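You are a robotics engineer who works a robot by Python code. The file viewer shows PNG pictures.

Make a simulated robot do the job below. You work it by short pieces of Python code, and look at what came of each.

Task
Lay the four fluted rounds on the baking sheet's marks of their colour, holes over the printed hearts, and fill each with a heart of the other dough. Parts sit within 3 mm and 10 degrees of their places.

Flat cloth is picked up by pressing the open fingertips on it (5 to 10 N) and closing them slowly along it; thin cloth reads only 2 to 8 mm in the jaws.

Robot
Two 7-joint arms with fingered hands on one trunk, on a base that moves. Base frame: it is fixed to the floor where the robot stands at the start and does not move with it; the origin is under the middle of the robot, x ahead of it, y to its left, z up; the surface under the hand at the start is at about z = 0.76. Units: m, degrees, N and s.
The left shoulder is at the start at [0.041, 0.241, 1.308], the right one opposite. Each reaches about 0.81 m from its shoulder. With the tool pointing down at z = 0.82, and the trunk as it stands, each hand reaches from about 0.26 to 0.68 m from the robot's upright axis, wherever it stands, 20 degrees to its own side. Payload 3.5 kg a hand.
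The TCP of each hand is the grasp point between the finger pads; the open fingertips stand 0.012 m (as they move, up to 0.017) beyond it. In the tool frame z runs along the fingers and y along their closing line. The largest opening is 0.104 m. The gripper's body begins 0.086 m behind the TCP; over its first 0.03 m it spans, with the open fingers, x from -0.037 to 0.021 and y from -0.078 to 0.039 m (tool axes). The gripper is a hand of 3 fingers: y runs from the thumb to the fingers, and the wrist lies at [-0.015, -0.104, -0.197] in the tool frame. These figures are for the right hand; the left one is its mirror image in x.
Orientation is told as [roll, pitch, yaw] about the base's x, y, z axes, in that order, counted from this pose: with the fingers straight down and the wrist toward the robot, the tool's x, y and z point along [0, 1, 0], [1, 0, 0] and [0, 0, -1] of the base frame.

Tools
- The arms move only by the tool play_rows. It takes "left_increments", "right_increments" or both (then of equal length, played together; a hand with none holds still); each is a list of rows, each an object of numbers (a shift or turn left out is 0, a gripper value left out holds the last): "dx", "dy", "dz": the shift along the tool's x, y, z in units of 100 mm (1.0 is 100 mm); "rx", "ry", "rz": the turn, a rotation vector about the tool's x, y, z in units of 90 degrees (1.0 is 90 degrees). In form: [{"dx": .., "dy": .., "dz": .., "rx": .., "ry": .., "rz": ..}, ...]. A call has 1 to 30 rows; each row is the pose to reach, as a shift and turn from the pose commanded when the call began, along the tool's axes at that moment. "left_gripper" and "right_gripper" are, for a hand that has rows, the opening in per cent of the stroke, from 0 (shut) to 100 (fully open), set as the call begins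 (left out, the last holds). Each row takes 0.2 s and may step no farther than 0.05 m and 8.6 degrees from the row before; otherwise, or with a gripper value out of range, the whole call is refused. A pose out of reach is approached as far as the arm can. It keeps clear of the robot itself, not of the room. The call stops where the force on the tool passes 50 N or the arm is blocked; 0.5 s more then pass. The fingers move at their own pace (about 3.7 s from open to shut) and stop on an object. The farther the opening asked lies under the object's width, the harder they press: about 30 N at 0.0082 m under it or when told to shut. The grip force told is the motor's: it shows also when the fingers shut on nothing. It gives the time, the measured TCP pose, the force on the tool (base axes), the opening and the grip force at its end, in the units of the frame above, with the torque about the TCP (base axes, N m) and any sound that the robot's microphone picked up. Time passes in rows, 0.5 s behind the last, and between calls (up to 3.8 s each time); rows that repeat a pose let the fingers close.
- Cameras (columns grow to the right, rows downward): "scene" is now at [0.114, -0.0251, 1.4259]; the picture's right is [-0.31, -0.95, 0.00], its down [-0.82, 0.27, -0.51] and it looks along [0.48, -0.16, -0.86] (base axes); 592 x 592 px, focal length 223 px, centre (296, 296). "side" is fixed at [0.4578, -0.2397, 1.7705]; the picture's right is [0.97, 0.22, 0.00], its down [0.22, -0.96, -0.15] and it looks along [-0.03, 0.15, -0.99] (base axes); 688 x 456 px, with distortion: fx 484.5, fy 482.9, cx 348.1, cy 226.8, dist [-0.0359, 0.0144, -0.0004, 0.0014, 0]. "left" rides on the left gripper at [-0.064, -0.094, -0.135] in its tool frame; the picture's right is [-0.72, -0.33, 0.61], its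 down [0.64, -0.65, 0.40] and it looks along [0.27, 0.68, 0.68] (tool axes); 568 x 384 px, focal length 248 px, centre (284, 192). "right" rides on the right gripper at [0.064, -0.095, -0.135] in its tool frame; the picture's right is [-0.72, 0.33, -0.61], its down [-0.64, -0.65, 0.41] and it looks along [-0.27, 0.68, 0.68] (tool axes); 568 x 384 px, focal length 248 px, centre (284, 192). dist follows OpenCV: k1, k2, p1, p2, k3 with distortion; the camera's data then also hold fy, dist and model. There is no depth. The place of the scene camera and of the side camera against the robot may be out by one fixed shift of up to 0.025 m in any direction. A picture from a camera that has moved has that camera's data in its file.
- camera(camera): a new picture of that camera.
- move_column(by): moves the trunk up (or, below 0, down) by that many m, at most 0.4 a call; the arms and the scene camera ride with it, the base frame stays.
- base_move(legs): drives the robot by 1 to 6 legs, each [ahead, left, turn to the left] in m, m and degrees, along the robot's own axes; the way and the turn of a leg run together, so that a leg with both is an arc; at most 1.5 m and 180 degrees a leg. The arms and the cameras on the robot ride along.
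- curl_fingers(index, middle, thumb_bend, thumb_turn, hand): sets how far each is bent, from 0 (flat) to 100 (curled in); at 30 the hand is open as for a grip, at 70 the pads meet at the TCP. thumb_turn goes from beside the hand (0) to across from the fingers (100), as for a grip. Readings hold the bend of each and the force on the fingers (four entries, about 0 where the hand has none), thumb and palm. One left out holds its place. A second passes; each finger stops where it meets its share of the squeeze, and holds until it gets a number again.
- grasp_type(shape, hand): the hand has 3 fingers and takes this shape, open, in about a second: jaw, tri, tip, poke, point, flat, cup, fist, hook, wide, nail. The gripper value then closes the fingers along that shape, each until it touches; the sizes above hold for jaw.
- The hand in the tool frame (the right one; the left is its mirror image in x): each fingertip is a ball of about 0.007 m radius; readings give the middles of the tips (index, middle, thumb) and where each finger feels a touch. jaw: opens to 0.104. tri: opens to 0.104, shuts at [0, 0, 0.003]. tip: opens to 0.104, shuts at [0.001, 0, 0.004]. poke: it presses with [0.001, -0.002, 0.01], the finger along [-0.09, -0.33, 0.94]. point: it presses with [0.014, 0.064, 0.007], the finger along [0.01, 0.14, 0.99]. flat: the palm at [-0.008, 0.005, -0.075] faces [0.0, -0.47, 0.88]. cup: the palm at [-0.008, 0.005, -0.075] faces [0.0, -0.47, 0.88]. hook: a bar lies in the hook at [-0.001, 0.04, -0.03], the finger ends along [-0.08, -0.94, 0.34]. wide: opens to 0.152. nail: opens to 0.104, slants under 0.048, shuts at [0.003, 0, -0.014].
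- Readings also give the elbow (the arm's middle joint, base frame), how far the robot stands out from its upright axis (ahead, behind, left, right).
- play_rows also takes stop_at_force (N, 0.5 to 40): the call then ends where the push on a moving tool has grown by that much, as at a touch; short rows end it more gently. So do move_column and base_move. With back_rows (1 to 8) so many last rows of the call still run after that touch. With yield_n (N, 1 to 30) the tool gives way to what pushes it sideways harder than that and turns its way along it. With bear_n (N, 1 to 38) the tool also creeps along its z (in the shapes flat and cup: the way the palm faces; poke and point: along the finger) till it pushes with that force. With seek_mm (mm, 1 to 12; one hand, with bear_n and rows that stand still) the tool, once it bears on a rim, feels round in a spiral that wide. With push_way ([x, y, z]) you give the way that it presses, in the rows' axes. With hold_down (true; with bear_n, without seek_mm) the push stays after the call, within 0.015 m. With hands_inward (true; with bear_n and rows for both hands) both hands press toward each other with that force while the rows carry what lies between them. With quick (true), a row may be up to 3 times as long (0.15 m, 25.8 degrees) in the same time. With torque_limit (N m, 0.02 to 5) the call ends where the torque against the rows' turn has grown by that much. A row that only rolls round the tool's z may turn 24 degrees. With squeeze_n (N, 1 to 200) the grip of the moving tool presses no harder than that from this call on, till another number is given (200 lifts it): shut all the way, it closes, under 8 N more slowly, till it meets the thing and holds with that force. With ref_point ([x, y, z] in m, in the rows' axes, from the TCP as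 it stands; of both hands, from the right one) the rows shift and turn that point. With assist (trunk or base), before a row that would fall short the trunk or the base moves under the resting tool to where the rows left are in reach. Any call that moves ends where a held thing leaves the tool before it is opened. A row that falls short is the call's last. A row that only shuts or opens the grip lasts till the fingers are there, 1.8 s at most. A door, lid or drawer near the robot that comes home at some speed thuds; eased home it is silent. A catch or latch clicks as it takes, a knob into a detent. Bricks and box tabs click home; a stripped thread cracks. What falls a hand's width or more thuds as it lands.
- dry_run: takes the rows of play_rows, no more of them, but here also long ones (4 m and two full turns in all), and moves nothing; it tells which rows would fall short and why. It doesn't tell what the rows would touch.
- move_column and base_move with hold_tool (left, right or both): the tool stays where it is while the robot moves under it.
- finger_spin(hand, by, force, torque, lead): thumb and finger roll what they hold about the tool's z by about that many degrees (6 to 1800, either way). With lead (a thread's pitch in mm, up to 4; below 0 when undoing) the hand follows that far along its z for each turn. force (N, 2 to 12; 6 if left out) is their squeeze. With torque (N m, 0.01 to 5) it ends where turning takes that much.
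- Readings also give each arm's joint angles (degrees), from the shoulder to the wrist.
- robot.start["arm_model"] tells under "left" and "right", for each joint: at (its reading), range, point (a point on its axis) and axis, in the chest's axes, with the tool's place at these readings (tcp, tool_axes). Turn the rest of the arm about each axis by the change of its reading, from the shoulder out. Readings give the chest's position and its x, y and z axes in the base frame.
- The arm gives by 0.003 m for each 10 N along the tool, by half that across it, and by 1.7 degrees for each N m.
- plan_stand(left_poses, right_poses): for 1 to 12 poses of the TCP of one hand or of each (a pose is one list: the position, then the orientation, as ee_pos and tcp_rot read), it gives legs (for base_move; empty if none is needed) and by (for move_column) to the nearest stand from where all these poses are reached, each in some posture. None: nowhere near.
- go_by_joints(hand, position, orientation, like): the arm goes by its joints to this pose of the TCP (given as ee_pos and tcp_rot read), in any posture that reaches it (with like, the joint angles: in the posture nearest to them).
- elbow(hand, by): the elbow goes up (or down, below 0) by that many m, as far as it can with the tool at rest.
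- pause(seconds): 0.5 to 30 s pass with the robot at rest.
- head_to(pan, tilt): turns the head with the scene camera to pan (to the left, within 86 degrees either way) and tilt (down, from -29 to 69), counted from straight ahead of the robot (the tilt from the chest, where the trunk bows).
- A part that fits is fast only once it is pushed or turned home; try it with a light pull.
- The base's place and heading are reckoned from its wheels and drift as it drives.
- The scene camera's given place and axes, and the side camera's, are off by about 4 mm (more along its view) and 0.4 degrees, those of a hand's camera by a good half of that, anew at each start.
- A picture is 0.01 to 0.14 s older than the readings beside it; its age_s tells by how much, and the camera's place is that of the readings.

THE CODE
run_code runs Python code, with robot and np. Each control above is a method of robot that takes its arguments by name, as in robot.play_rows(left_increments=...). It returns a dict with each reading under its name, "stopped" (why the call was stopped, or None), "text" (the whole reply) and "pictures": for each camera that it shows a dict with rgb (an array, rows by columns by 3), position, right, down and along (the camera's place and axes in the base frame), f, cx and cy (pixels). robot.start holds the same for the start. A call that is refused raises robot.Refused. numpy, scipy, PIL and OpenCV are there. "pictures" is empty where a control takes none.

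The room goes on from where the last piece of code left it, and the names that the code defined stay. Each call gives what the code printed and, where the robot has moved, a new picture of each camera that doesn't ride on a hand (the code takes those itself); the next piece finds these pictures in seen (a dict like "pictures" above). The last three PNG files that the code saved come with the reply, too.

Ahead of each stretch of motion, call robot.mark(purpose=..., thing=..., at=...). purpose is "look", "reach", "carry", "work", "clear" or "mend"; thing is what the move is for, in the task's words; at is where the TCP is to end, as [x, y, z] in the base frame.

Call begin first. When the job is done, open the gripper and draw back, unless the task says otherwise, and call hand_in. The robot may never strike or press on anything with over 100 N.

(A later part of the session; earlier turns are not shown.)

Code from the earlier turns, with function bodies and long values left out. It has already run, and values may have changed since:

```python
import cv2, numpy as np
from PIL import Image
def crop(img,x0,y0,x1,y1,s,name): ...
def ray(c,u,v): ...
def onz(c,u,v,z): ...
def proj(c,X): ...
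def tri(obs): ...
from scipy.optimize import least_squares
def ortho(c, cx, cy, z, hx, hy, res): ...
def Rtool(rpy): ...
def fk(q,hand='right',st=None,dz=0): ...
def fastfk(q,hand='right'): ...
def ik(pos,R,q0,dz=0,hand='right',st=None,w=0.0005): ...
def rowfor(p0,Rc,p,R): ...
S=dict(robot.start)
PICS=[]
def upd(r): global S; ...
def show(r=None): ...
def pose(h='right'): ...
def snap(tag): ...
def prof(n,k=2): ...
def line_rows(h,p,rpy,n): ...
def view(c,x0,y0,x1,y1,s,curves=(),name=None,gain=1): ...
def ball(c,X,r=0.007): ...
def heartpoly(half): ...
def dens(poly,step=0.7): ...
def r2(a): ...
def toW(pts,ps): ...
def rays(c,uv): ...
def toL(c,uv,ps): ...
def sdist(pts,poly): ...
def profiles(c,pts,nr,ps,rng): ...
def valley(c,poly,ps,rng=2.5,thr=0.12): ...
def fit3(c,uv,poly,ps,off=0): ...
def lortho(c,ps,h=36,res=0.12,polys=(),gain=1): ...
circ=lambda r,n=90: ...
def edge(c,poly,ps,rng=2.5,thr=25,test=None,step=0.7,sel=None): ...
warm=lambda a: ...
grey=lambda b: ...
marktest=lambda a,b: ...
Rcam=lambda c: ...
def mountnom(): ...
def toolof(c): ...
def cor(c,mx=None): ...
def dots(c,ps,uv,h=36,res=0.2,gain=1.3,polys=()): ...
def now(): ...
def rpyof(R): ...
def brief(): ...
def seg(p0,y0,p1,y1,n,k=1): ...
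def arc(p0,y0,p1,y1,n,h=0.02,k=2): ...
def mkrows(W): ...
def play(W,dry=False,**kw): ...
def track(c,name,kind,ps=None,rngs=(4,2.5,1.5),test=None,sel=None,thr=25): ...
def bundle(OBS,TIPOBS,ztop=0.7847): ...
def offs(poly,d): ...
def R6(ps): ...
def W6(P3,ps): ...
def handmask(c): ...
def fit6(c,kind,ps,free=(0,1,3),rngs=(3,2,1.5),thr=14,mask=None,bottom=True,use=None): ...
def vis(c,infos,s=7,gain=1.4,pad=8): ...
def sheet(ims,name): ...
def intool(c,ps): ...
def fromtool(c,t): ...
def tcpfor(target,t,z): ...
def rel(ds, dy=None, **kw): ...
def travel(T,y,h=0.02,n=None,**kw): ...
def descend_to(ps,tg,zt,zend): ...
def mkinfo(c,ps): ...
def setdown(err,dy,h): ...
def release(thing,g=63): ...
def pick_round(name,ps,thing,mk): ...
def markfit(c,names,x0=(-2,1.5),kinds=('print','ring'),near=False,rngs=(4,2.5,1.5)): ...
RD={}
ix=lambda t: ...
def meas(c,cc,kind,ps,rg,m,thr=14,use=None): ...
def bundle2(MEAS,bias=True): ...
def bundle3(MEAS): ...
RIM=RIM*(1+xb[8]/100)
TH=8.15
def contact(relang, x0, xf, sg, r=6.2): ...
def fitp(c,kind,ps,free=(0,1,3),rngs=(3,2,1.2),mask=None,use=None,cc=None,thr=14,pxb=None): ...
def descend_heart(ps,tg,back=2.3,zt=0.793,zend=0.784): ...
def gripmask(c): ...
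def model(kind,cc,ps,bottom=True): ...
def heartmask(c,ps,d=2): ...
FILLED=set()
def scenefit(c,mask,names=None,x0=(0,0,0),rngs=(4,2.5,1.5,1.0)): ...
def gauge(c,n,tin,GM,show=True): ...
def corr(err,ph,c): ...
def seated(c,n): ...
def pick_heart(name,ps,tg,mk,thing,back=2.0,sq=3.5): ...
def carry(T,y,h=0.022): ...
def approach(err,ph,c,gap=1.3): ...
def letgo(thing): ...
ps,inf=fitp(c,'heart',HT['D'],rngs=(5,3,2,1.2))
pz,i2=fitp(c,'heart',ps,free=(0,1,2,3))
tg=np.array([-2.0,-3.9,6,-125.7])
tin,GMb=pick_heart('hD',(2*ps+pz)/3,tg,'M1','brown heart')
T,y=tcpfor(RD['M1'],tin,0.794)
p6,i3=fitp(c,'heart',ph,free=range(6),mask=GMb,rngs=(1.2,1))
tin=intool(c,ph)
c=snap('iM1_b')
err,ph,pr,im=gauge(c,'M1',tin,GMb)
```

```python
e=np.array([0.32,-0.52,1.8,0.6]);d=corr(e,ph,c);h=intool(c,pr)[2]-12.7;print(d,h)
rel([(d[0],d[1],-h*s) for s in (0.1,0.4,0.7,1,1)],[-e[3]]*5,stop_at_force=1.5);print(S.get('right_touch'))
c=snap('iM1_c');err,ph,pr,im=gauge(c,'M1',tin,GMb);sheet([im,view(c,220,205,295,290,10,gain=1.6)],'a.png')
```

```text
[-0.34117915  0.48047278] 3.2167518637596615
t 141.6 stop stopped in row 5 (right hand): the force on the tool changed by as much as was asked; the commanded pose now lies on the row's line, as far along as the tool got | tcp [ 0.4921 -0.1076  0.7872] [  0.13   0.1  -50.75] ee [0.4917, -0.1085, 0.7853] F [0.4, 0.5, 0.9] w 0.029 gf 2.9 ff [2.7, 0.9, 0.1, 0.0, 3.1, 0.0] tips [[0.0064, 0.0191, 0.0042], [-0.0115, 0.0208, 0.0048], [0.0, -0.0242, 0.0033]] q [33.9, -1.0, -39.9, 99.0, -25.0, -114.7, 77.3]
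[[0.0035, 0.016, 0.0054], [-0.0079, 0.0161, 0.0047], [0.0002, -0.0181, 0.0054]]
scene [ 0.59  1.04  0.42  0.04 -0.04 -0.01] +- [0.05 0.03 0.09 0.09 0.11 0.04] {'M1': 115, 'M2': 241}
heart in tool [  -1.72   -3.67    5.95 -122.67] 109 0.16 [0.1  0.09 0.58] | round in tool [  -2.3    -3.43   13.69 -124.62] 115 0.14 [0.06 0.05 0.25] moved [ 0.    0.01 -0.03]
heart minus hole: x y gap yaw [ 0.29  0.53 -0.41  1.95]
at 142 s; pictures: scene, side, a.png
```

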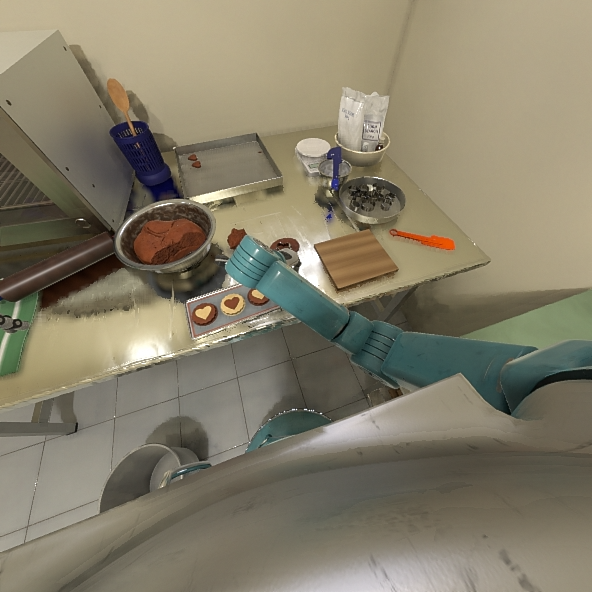

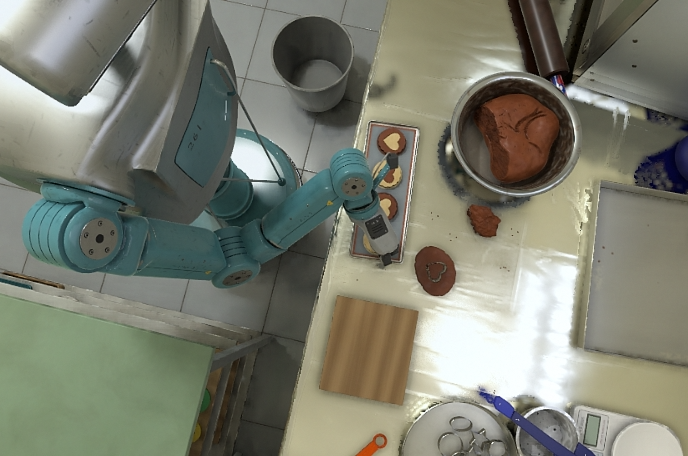

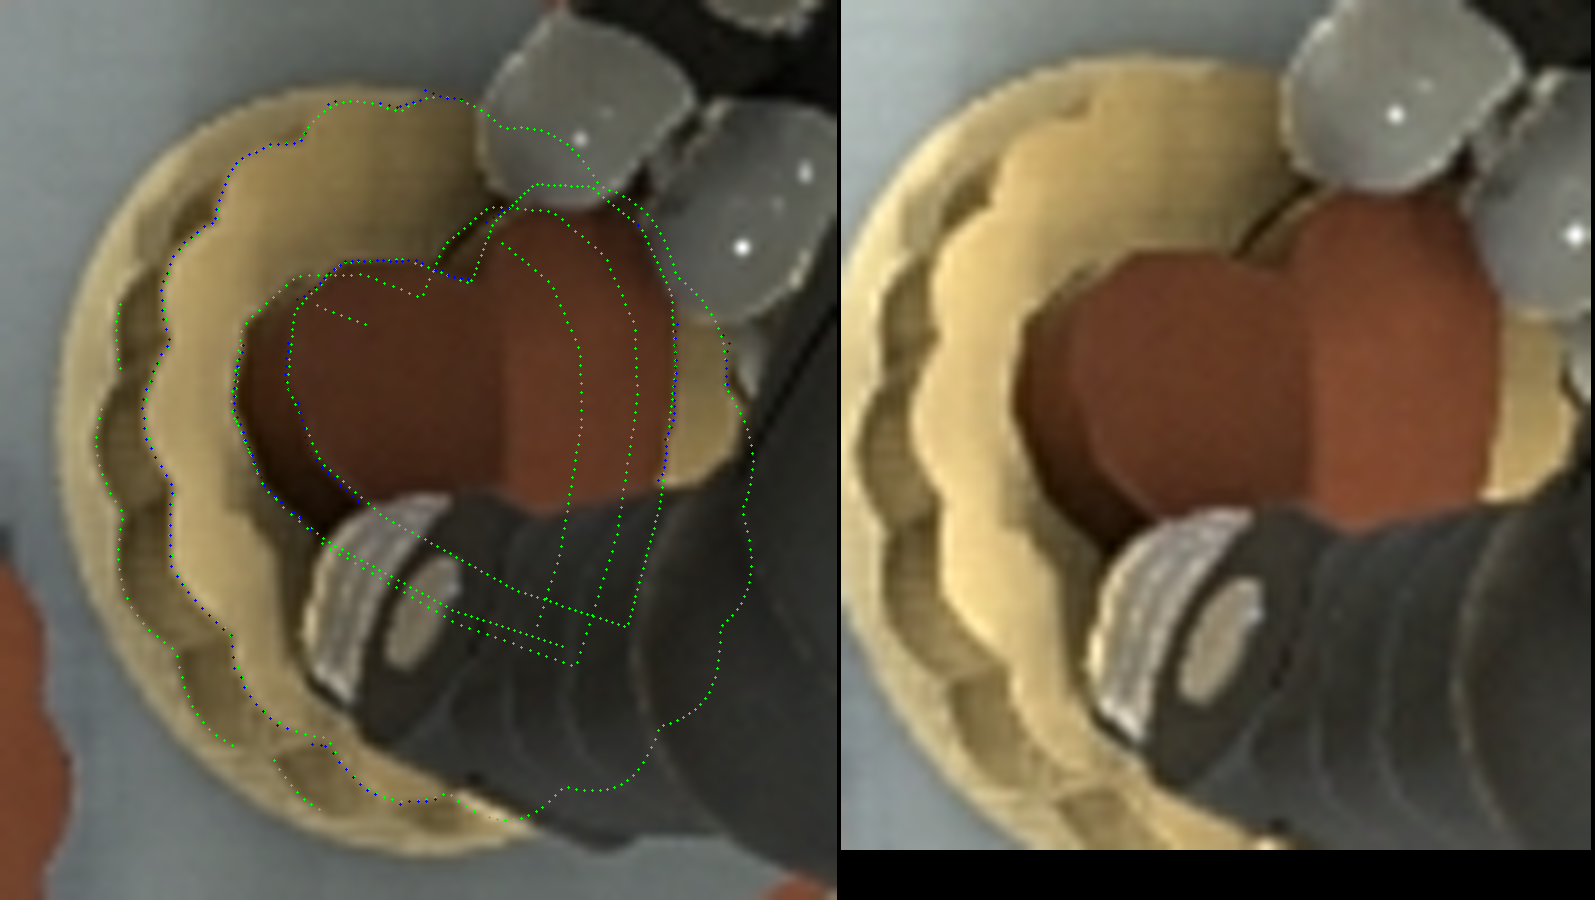

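```python
def enh(c):
    a=c['rgb'][215:275,228:295].astype(float)/255;a=np.clip(a/0.62,0,1)**0.6
    return cv2.resize((a*255).astype(np.uint8),None,fx=8,fy=8,interpolation=cv2.INTER_CUBIC)
ex=[robot.camera(camera='right')['pictures']['right']['rgb'].astype(float) for _ in range(4)];print(np.std(ex[0]-ex[1]))
cav={k:v for k,v in c.items() if k!='spl'};cav['rgb']=np.mean(ex+[c['rgb']],0)
cl=[q for q in PICS if q['tag']=='hD_lift'][0]
Image.fromarray(np.vstack([np.hstack([enh(cl),enh(PICS[-3])]),np.hstack([enh(PICS[-2]),enh(cav)])])).save('a.png')
for k in [cl,PICS[-3],PICS[-2],cav]:
    for pxb in (0.13,0):
        p_,i_=fitp(k,'heart',fromtool(k,tin),mask=GMb,rngs=(1.2,1.0),use=[0],thr=7,pxb=pxb);print(k['tag'],pxb,np.round(intool(k,p_)[:4],2),i_['n'],i_['mad'],i_['sg'])
```

```text
1.9481488860679772
hD_lift 0.13 [  -1.98   -4.21    5.95 -124.39] 93 0.23 [0.08 0.12 0.59]
hD_lift 0 [  -1.96   -4.23    5.95 -124.74] 95 0.19 [0.07 0.12 0.54]
iM1_a 0.13 [  -1.78   -4.22    5.95 -124.95] 86 0.19 [0.14 0.12 0.78]
iM1_a 0 [  -1.77   -4.33    5.95 -125.5 ] 87 0.17 [0.09 0.1  0.51]
iM1_b 0.13 [  -1.68   -3.88    5.95 -123.06] 82 0.13 [0.1  0.11 0.59]
iM1_b 0 [  -1.73   -4.16    5.95 -124.62] 84 0.11 [0.12 0.13 0.73]
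iM1_c 0.13 [  -1.8    -4.2     5.95 -124.68] 88 0.13 [0.13 0.11 0.73]
iM1_c 0 [  -1.84   -4.47    5.95 -126.23] 92 0.12 [0.1  0.1  0.53]
at 142 s; pictures: a.png
```

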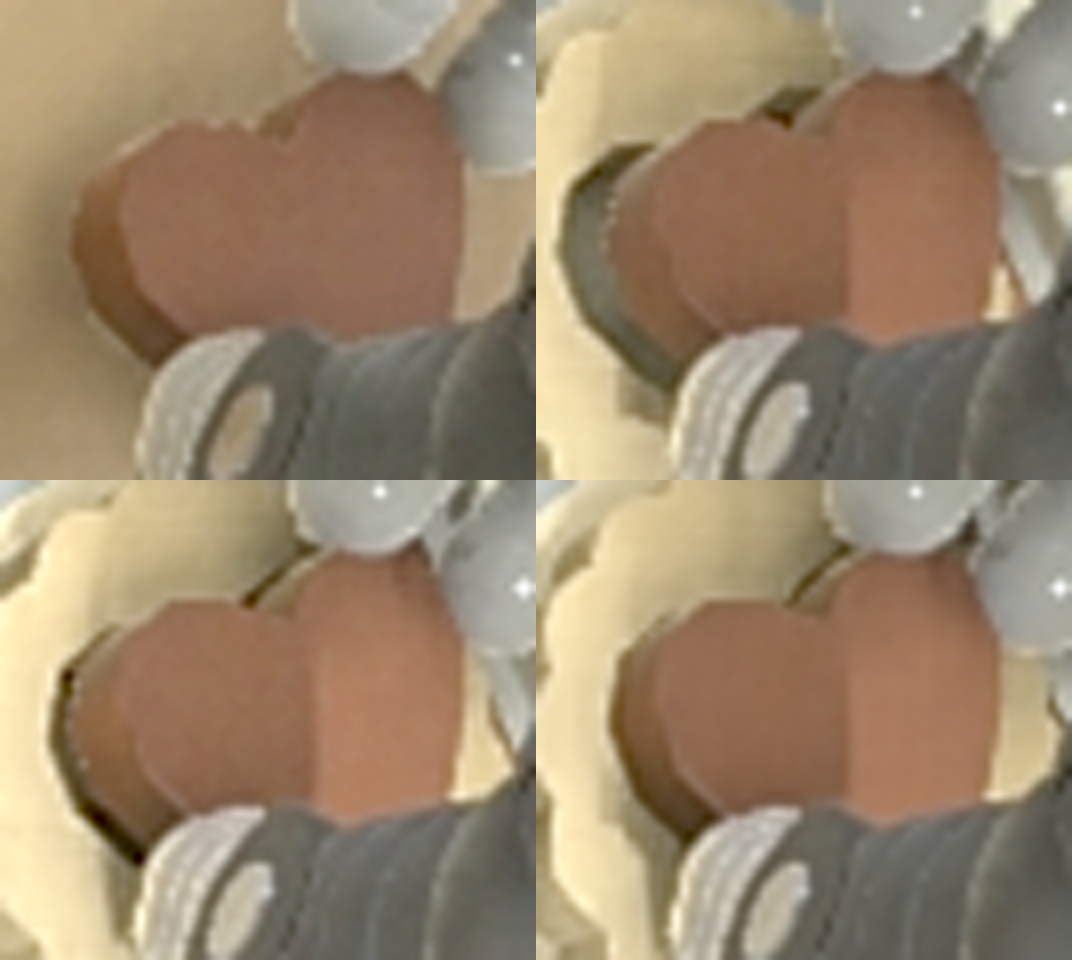

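```python
tin=np.array([-1.8,-4.25,5.95,-124.8,0,0])
rel([(0,-0.2,0.6),(0.1,-0.7,0.6),(0.1,-0.7,0.6)])
c=snap('iM1_d');err,ph,pr,im=gauge(c,'M1',tin,GMb);sheet([im,enh(c)],'a.png')
ph=fromtool(c,tin);err=np.r_[(ph[:3]-pr[:3])*1e3-[0,0,TH],(ph[3]-pr[3]+180)%360-180];print('with the steady grip',np.round(err,2))
```

```text
t 142.3 stop None | tcp [ 0.4916 -0.1086  0.787 ] [  0.07   0.24 -50.74] ee [0.4911, -0.1078, 0.7872] F [-1.0, 0.1, -0.8] w 0.029 gf 2.9 ff [2.2, 1.0, 0.1, 0.0, 3.0, 0.0] tips [[0.0064, 0.0191, 0.0042], [-0.0115, 0.0208, 0.0048], [0.0, -0.0242, 0.0033]] q [33.9, -1.0, -39.8, 99.1, -25.0, -114.9, 77.2]
scene [ 0.18  0.06 -0.64  0.05 -0.03  0.06] +- [0.05 0.03 0.09 0.09 0.11 0.04] {'M1': 118, 'M2': 245}
heart in tool [  -1.72   -4.38    5.95 -125.03] 111 0.15 [0.14 0.12 0.83] | round in tool [  -2.2    -3.36   14.59 -124.65] 119 0.08 [0.05 0.04 0.23] moved [-0.   -0.01 -0.12]
heart minus hole: x y gap yaw [-0.27  1.06  0.49 -0.38]
with the steady grip [-0.24  0.91  0.49 -0.15]
at 142 s; pictures: scene, side, a.png
```

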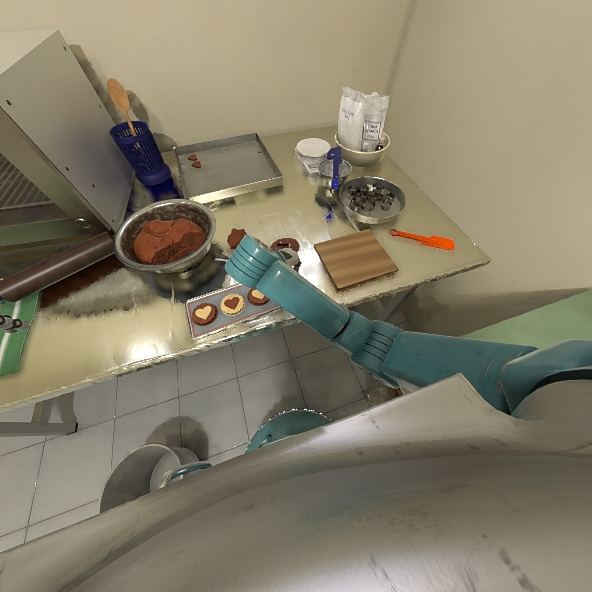

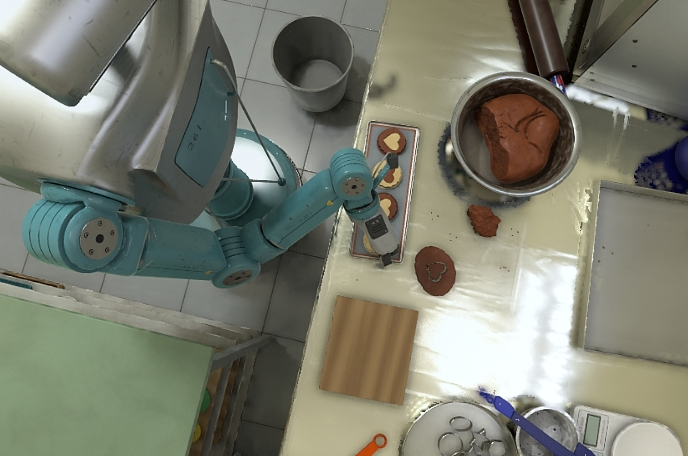

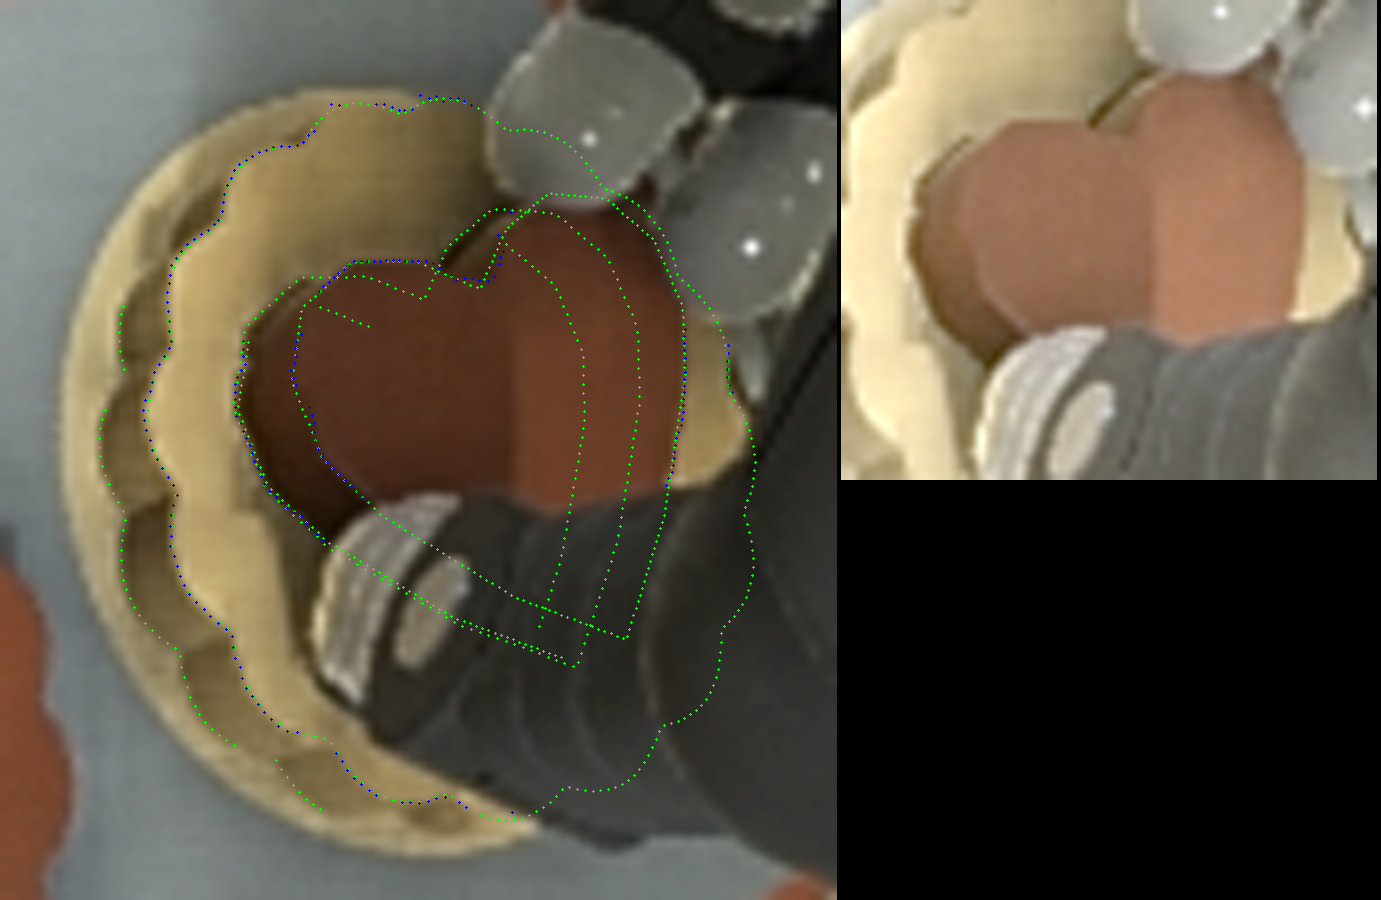

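```python
rel([(0.25,-0.95,0)]*3)
c=snap('iM1_e');err,ph,pr,im=gauge(c,'M1',tin,GMb);sheet([im,enh(c)],'a.png')
ph=fromtool(c,tin);err=np.r_[(ph[:3]-pr[:3])*1e3-[0,0,TH],(ph[3]-pr[3]+180)%360-180];print('with the steady grip',np.round(err,2))
```

```text
t 143.0 stop None | tcp [ 0.4922 -0.1097  0.787 ] [  0.18   0.2  -50.68] ee [0.4908, -0.1107, 0.7866] F [0.0, -0.5, 0.0] w 0.029 gf 2.8 ff [2.2, 1.0, 0.0, 0.0, 3.0, 0.0] tips [[0.0064, 0.0191, 0.0042], [-0.0115, 0.0208, 0.0048], [0.0, -0.0242, 0.0033]] q [33.9, -0.8, -39.7, 99.2, -24.9, -114.8, 77.0]
scene [ 0.18  0.42 -0.84  0.04 -0.07  0.1 ] +- [0.05 0.03 0.09 0.09 0.11 0.04] {'M1': 122, 'M2': 238}
heart in tool [  -1.68   -3.93    5.95 -123.25] 82 0.13 [0.12 0.11 0.74] | round in tool [  -1.72   -4.85   14.73 -124.77] 125 0.1 [0.05 0.04 0.23] moved [ 0.01 -0.   -0.22]
heart minus hole: x y gap yaw [ 0.61 -0.73  0.63  1.52]
with the steady grip [ 0.31 -0.56  0.63 -0.03]
at 143 s; pictures: scene, side, a.png
```

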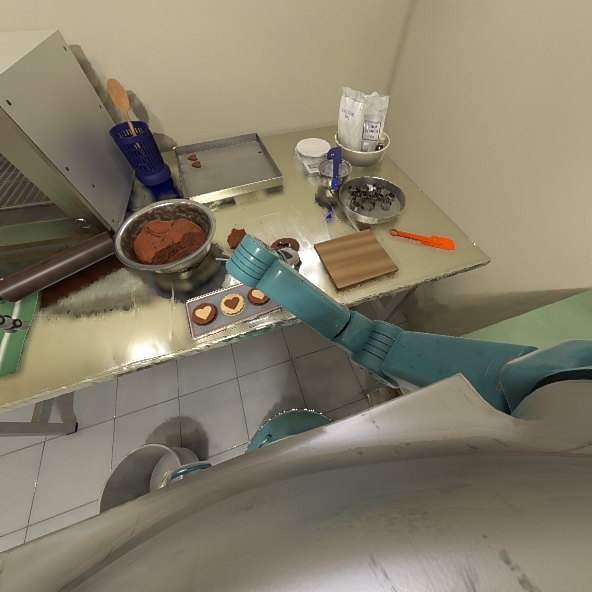

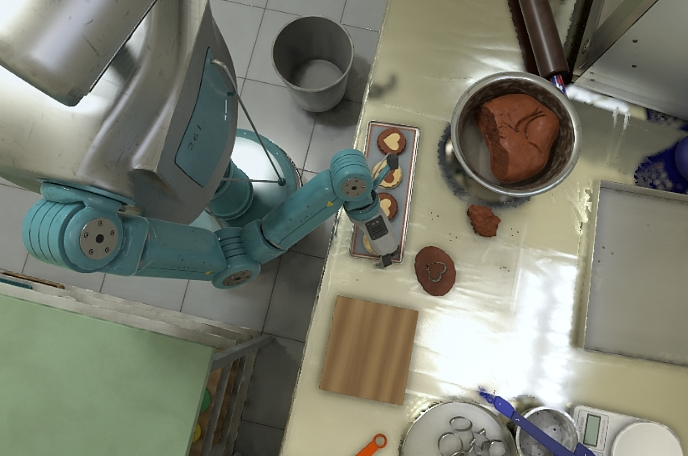

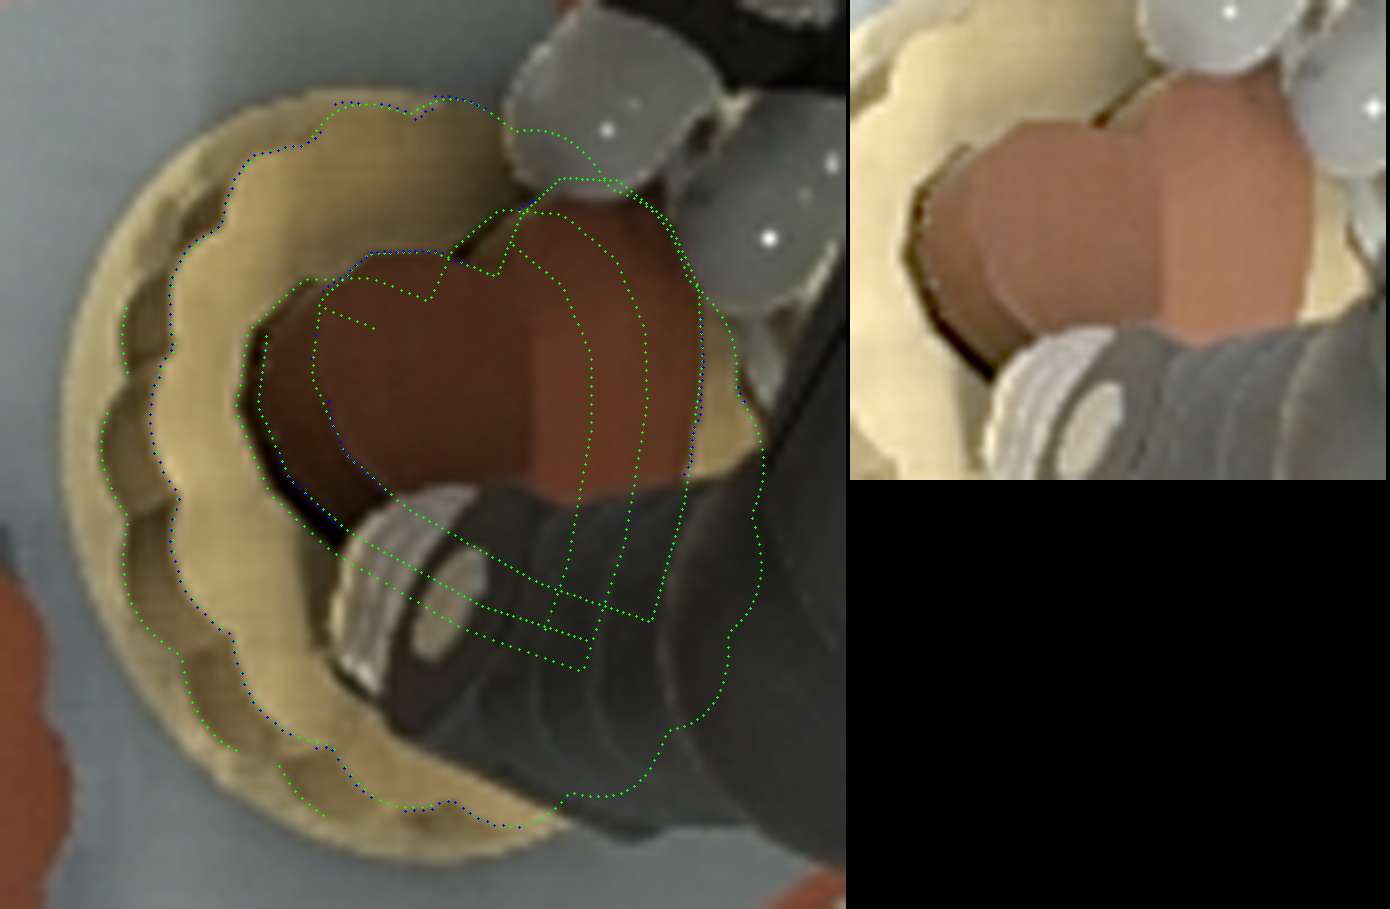

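```python
rel([(-0.1,0.05,-z) for z in (0.5,1.0,1.5,2.1,2.1)],stop_at_force=1.5);print(S.get('right_touch'))
c=snap('iM1_f');err,ph,pr,im=gauge(c,'M1',tin,GMb);sheet([im,enh(c)],'a.png')
ph=fromtool(c,tin);err=np.r_[(ph[:3]-pr[:3])*1e3-[0,0,TH],(ph[3]-pr[3]+180)%360-180];print('with the steady grip',np.round(err,2))
```

```text
t 144.3 stop stopped in row 4 (right hand): the force on the tool changed by as much as was asked; the commanded pose now lies on the row's line, as far along as the tool got | tcp [ 0.4933 -0.1108  0.7873] [  0.17   0.1  -50.72] ee [0.4934, -0.1093, 0.7857] F [-0.4, -0.7, 0.7] w 0.029 gf 3.2 ff [2.7, 0.9, 0.1, 0.0, 3.0, 0.1] tips [[0.0064, 0.0191, 0.0042], [-0.0115, 0.0208, 0.0048], [0.0, -0.0242, 0.0033]] q [33.8, -0.8, -39.7, 99.1, -25.0, -114.6, 77.1]
[[0.0053, 0.0163, 0.0061], [-0.0076, 0.0157, 0.0045], [0.0004, -0.0181, 0.0055]]
scene [ 1.33 -0.58  1.02 -0.14 -0.06  0.24] +- [0.06 0.03 0.1  0.09 0.11 0.05] {'M1': 123, 'M2': 244}
heart in tool [  -1.68   -3.96    5.95 -123.33] 84 0.11 [0.11 0.1  0.63] | round in tool [  -1.7    -4.72   13.26 -124.85] 117 0.13 [0.06 0.05 0.26] moved [ 0.07 -0.2  -0.47]
heart minus hole: x y gap yaw [ 0.49 -0.6  -0.84  1.52]
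with the steady grip [ 0.21 -0.46 -0.84  0.05]
at 144 s; pictures: scene, side, a.png
```

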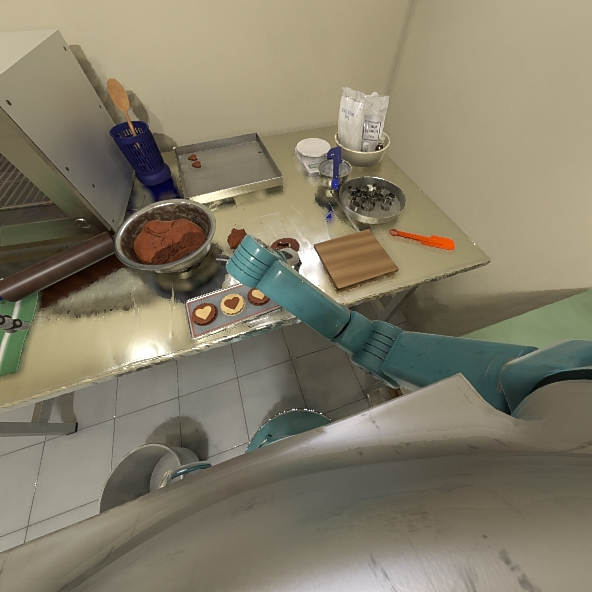

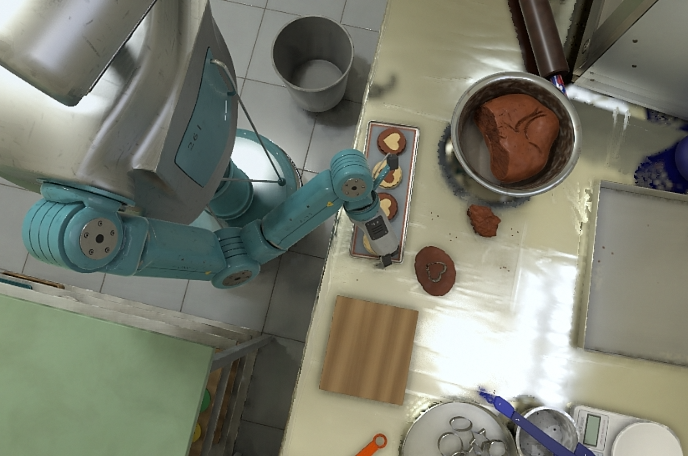

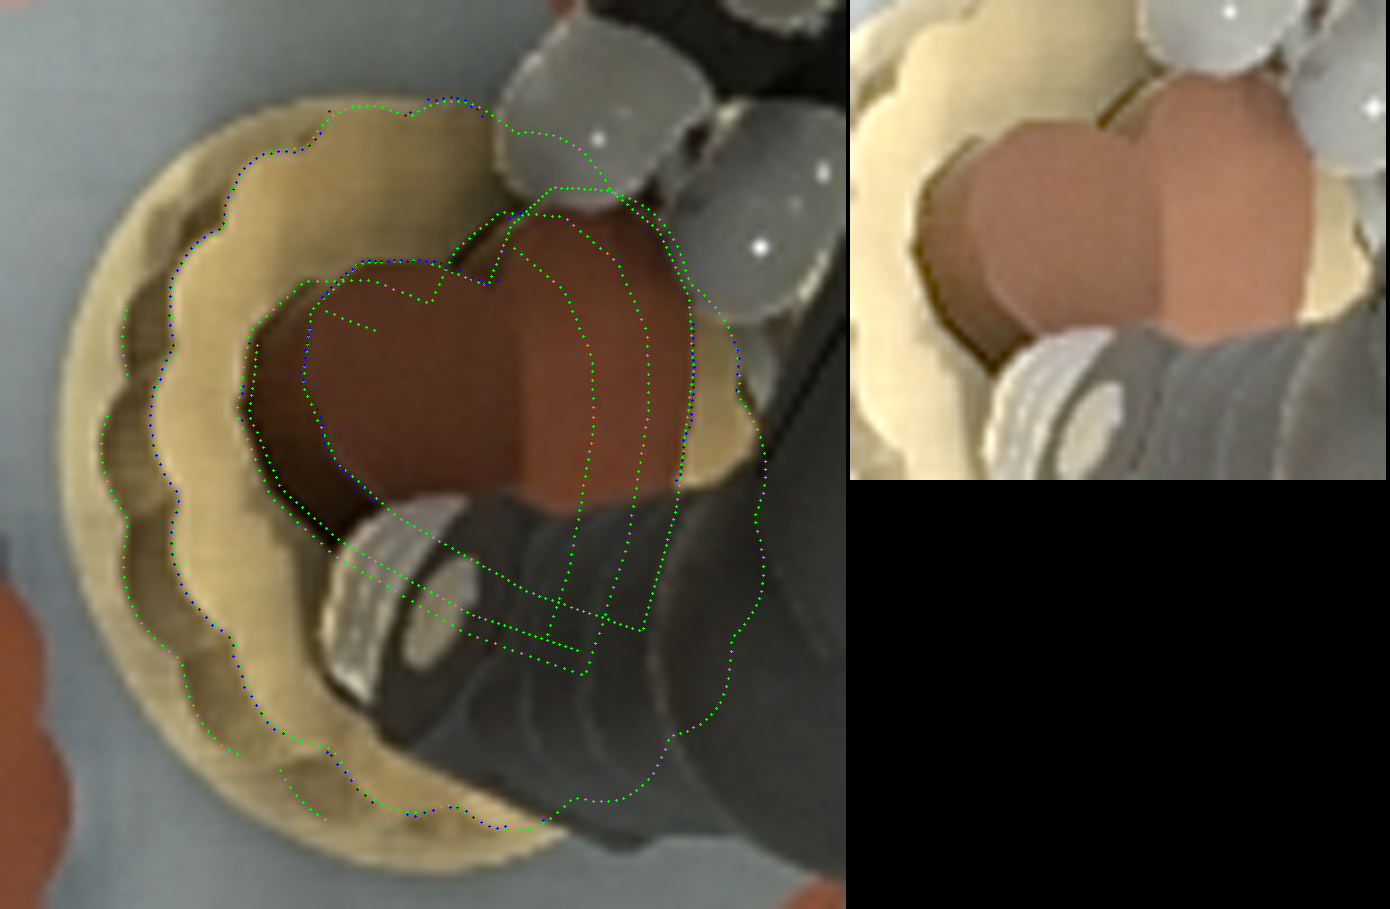

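```python
rel([(-0.15,0.45,0),(-0.15,0.45,-0.3),(-0.15,0.45,-0.3)],stop_at_force=1.5);print(S.get('right_touch'))
c=snap('iM1_g');err,ph,pr,im=gauge(c,'M1',tin,GMb);sheet([im,enh(c)],'a.png')
ph=fromtool(c,tin);err=np.r_[(ph[:3]-pr[:3])*1e3-[0,0,TH],(ph[3]-pr[3]+180)%360-180];print('with the steady grip',np.round(err,2))
```

```text
t 145.1 stop None | tcp [ 0.4903 -0.1095  0.7871] [  0.15   0.12 -50.75] ee [0.4921, -0.11, 0.7862] F [0.5, -0.5, 0.1] w 0.029 gf 3.4 ff [2.5, 0.8, 0.1, 0.1, 3.2, 0.1] tips [[0.0064, 0.0191, 0.0042], [-0.0115, 0.0208, 0.0048], [0.0, -0.0242, 0.0033]] q [33.7, -0.9, -39.7, 99.2, -25.0, -114.7, 77.1]
[[0.0038, 0.0146, 0.0053], [-0.0073, 0.0165, 0.0048], [0.0002, -0.0181, 0.0045]]
scene [-1.16  0.54  0.77 -0.13 -0.07  0.2 ] +- [0.06 0.03 0.1  0.09 0.11 0.05] {'M1': 121, 'M2': 237}
heart in tool [  -1.81   -4.41    5.95 -125.23] 106 0.19 [0.15 0.13 0.89] | round in tool [  -1.46   -4.34   13.29 -125.09] 115 0.12 [0.06 0.04 0.24] moved [ 0.02 -0.17 -0.7 ]
heart minus hole: x y gap yaw [-0.32 -0.2  -0.81 -0.14]
with the steady grip [-0.21 -0.31 -0.81  0.29]
at 145 s; pictures: scene, side, a.png
```

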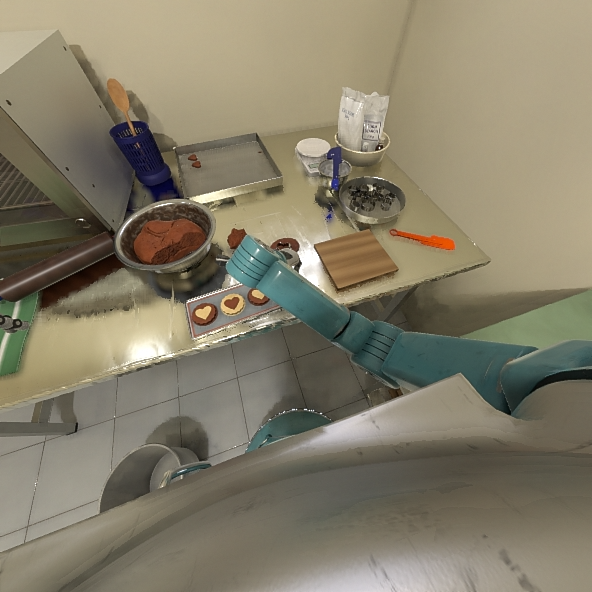

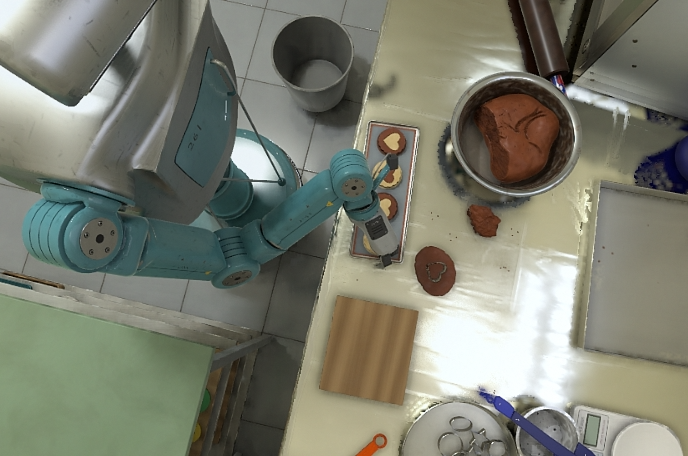

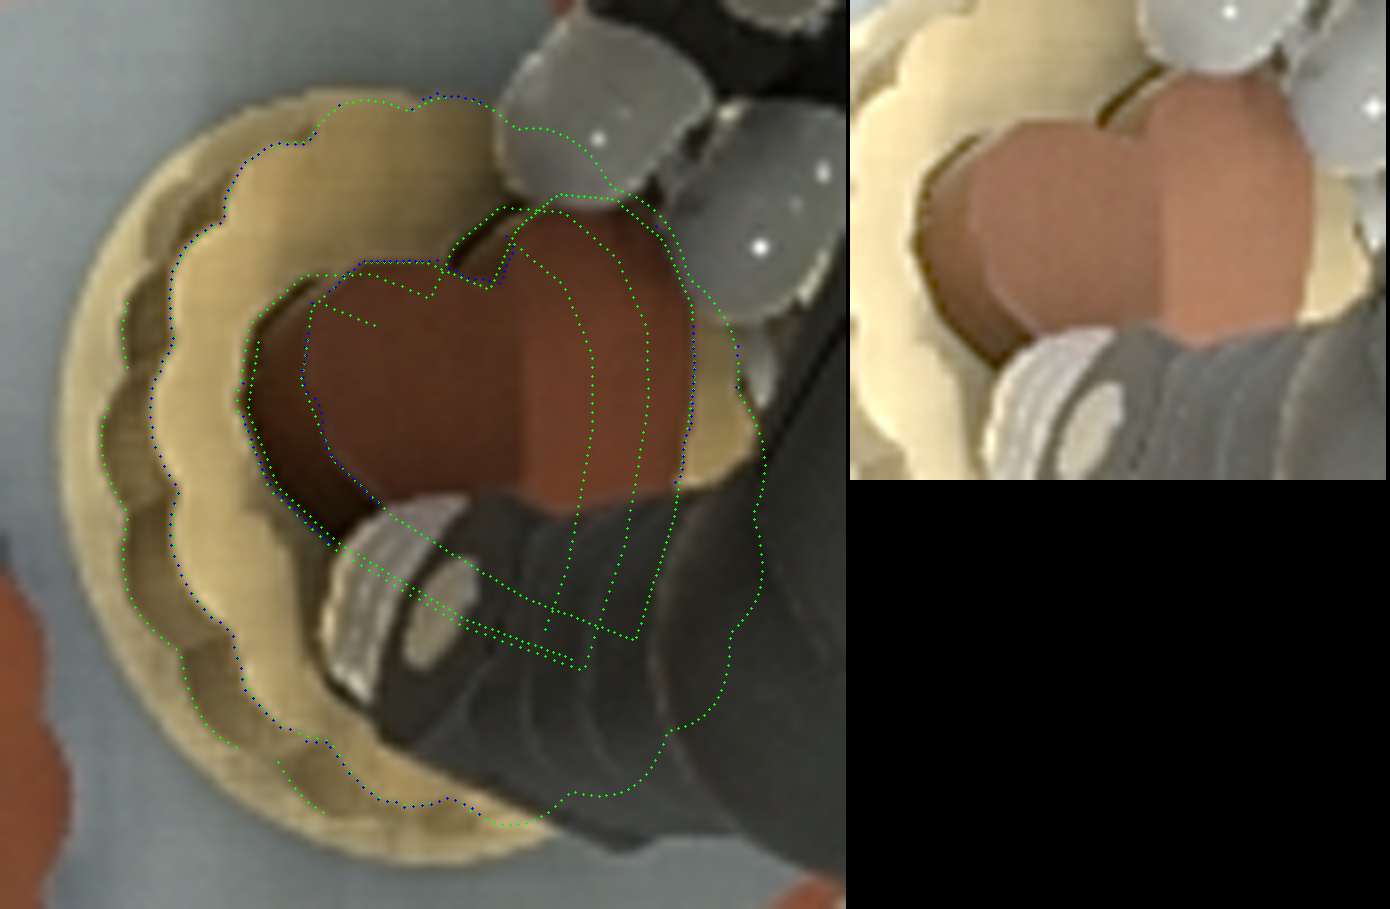

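```python
p,R=now();robot.mark(purpose='clear',thing='brown heart',at=[float(p[0]),float(p[1]),0.82])
upd(robot.play_rows(right_increments=[{}],right_gripper=41));brief()
c=snap('iM1_open');sheet([view(c,215,200,305,295,9,gain=1.5)],'a.png')
```

```text
t 146.2 stop None | tcp [ 0.4903 -0.1094  0.7871] [  0.14   0.14 -50.74] ee [0.4921, -0.11, 0.7862] F [0.6, 0.1, -0.5] w 0.0411 gf 0.0 ff [0.1, 0.0, 0.0, 0.1, 0.0, 0.1] tips [[0.0058, 0.0291, 0.0037], [-0.0118, 0.0271, 0.0039], [-0.0006, -0.0289, 0.0034]] q [33.7, -0.9, -39.7, 99.2, -25.0, -114.7, 77.1]
at 146 s; pictures: scene, side, a.png
```

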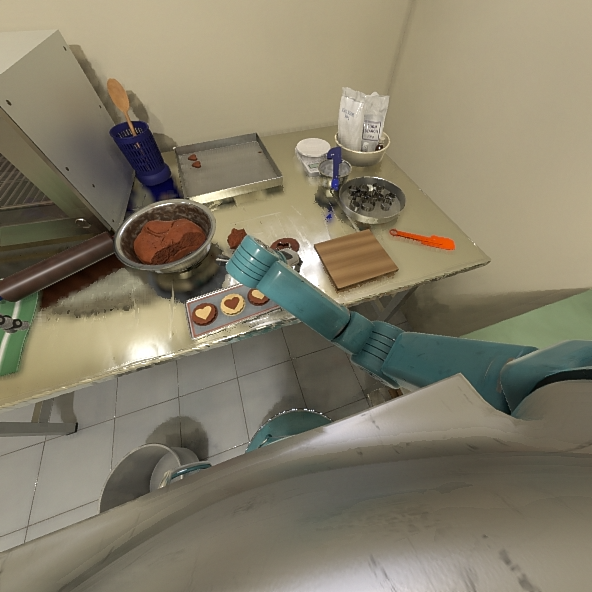

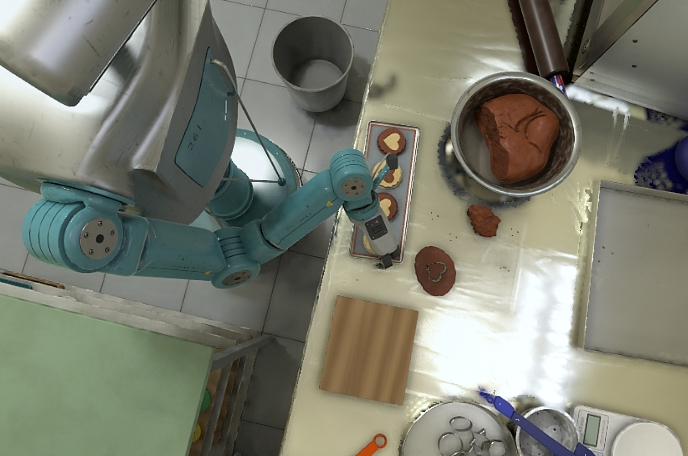

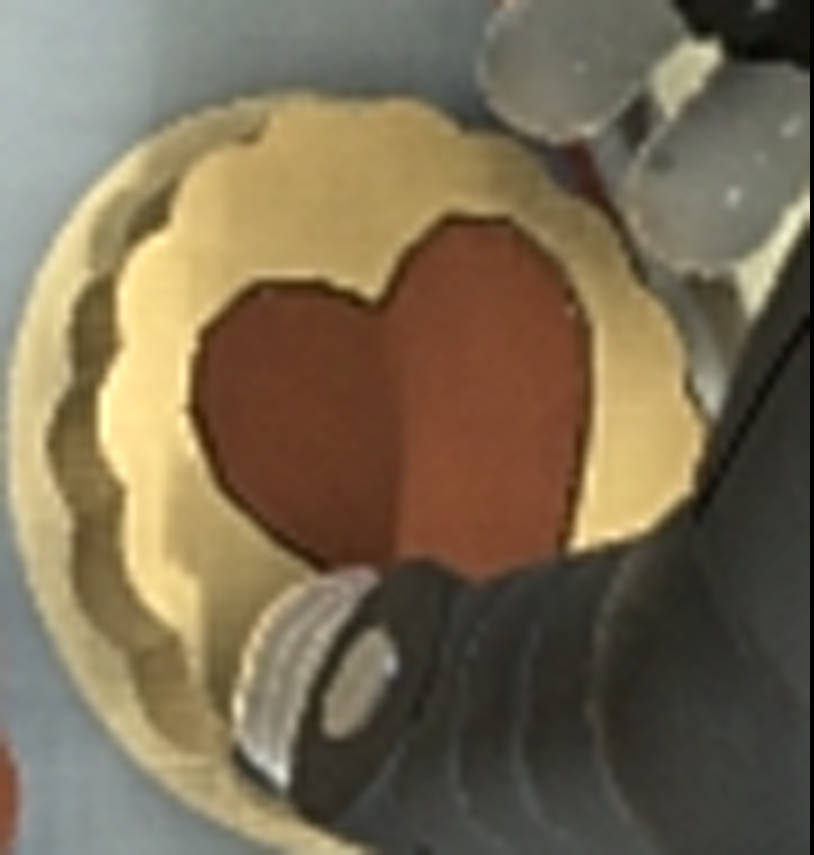

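```python
FILLED.add('M1')
def audit(c,n,held=False):
    mk=handmask(c);L=scenefit(c,mk);pr,ir=fitp(c,'rim',L[n],mask=mk,use=[0],rngs=(2,1.2,1));cc=cor(c)
    pm=pr[:4]-[0,0,TH/1e3,0];pm[3]=184.6
    d=(cc['position']-pm[:3])[:2]@r2(pm[3]);d/=np.linalg.norm(d)
    sil=np.zeros(mk.shape,np.uint8)
    for z in np.linspace(0,-TH,5): cv2.fillPoly(sil,[np.int32(np.round(proj(cc,W6(np.c_[RIM,np.full(len(RIM),z)],pr))))],1)
    sil=cv2.dilate(sil,np.ones((3,3),np.uint8))|mk
    for rg in (4,2.5,1.5):
        uv=edge(cc,circ(31.8),pm,rg,thr=15,test=lambda a,b:warm(a)&(b[:,0]<1.22*b[:,2]));uv=uv[sil[np.int32(uv[:,1]+.5),np.int32(uv[:,0]+.5)]==0]
        Lp=toL(cc,uv,pm);s=least_squares(lambda x:np.r_[np.linalg.norm(Lp-x[:2],axis=1)-31.8-x[2],[x[2]*.5]*10],[0,0,0],loss='soft_l1',f_scale=.2);pm[:2]+=r2(pm[3])@s.x[:2]/1e3
    e=(pr[:2]-pm[:2])*1e3;print('   ',c['tag'],n,'round minus mark',np.round(e,2),'=',round(np.linalg.norm(e),2),'turn',round(pr[3]-184.6,1),'r',round(31.8+s.x[2],2),len(uv))
    return vis(c,[ir,dict(uv=proj(cc,toW(circ(31.8),pm)),E=uv)],4,gain=1.2)
g=lambda t:[q for q in PICS if q['tag']==t][-1]
ims=[audit(c,'M2'),audit(c,'M1'),audit(g('iM2_left'),'M2'),audit(g('iM3_left'),'M3'),audit(g('iM4_left'),'M4')];sheet(ims,'a.png')
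```

```text
scene [-0.92  0.5   0.93 -0.22 -0.14  0.08] +- [0.05 0.03 0.07 0.07 0.11 0.05] {'M1': 137, 'M2': 243}
    iM1_open M2 round minus mark [-0.1  -2.29] = 2.29 turn 0.6 r 31.73 146
scene [-0.92  0.5   0.93 -0.22 -0.14  0.08] +- [0.05 0.03 0.07 0.07 0.11 0.05] {'M1': 137, 'M2': 243}
    iM1_open M1 round minus mark [-1.07 -0.75] = 1.31 turn -0.3 r 31.65 122
scene [-0.16  0.1   1.52 -0.13  0.11 -0.07] +- [0.06 0.03 0.1  0.05 0.07 0.03] {'M1': 162, 'M2': 194, 'M3': 254, 'M4': 243}
    iM2_left M2 round minus mark [ 0.23 -2.08] = 2.1 turn 0.6 r 31.7 127
scene [-1.28  2.17  1.03  0.02  0.01  0.02] +- [0.06 0.03 0.1  0.07 0.08 0.04] {'M2': 149, 'M3': 200, 'M4': 229}
    iM3_left M3 round minus mark [-0.56 -0.11] = 0.57 turn 0.2 r 31.83 134
scene [ 0.86  0.35 -0.41  0.05  0.1  -0.41] +- [0.1  0.03 0.17 0.09 0.09 0.07] {'M3': 148, 'M4': 200}
    iM4_left M4 round minus mark [0.28 0.95] = 0.99 turn 0.3 r 31.85 143
at 146 s; pictures: none, as the robot has not moved
```

```python
ex=[robot.camera(camera='right')['pictures']['right']['rgb'].astype(float) for _ in range(4)]
cav={k:v for k,v in c.items() if k!='spl'};cav['rgb']=np.mean(ex+[c['rgb']],0)
ims=[]
for k in [cav,g('iM1_a'),g('iM1_b'),g('iM2_left'),g('iM3_left')]:
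    try:
        ims.append(audit(k,'M2'));mk=handmask(k);L=scenefit(k,mk);pr,ir=fitp(k,'rim',L['M2'],mask=mk,use=[0],rngs=(2,1.2,1));ph,ih=fitp(k,'heart',pr,mask=mk,use=[0],rngs=(1.5,1.0))
        print('      heart minus round',np.round((ph-pr)[[0,1,3]]*[1e3,1e3,1],2),ih['n'],ih['mad'])
    except Exception as e_: print(k['tag'],e_)
sheet(ims[:1]+ims[3:4],'d.png')
```

```text
scene [-0.91  0.5   0.93 -0.22 -0.14  0.08] +- [0.05 0.03 0.07 0.07 0.11 0.05] {'M1': 137, 'M2': 243}
    iM1_open M2 round minus mark [-0.1  -2.29] = 2.29 turn 0.6 r 31.73 147
scene [-0.91  0.5   0.93 -0.22 -0.14  0.08] +- [0.05 0.03 0.07 0.07 0.11 0.05] {'M1': 137, 'M2': 243}
      heart minus round [ 0.31 -0.16 -0.27] 198 0.13
scene [ 0.16  0.83 -0.21  0.05 -0.05  0.06] +- [0.05 0.03 0.09 0.09 0.11 0.04] {'M1': 140, 'M2': 242}
    iM1_a M2 round minus mark [-0.08 -2.33] = 2.33 turn 0.5 r 31.78 146
scene [ 0.16  0.83 -0.21  0.05 -0.05  0.06] +- [0.05 0.03 0.09 0.09 0.11 0.04] {'M1': 140, 'M2': 242}
      heart minus round [ 0.32 -0.16 -0.01] 198 0.13
scene [-0.42  0.05 -0.32  0.03 -0.05 -0.09] +- [0.05 0.03 0.09 0.09 0.11 0.05] {'M1': 134, 'M2': 238}
    iM1_b M2 round minus mark [-0.08 -2.29] = 2.29 turn 0.5 r 31.8 148
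scene [-0.42  0.05 -0.32  0.03 -0.05 -0.09] +- [0.05 0.03 0.09 0.09 0.11 0.05] {'M1': 134, 'M2': 238}
      heart minus round [ 0.28 -0.14 -0.22] 198 0.14
scene [-0.16  0.1   1.52 -0.13  0.11 -0.07] +- [0.06 0.03 0.1  0.05 0.07 0.03] {'M1': 162, 'M2': 194, 'M3': 254, 'M4': 243}
    iM2_left M2 round minus mark [ 0.23 -2.08] = 2.1 turn 0.6 r 31.7 127
scene [-0.16  0.1   1.52 -0.13  0.11 -0.07] +- [0.06 0.03 0.1  0.05 0.07 0.03] {'M1': 162, 'M2': 194, 'M3': 254, 'M4': 243}
      heart minus round [ 0.18 -0.17 -0.17] 116 0.09
scene [-1.28  2.17  1.03  0.02  0.01  0.02] +- [0.06 0.03 0.1  0.07 0.08 0.04] {'M2': 149, 'M3': 200, 'M4': 229}
    iM3_left M2 round minus mark [ 0.14 -2.3 ] = 2.31 turn 0.6 r 31.8 110
scene [-1.28  2.17  1.03  0.02  0.01  0.02] +- [0.06 0.03 0.1  0.07 0.08 0.04] {'M2': 149, 'M3': 200, 'M4': 229}
      heart minus round [ 0.22 -0.12  0.16] 135 0.09
at 146 s; pictures: d.png
```

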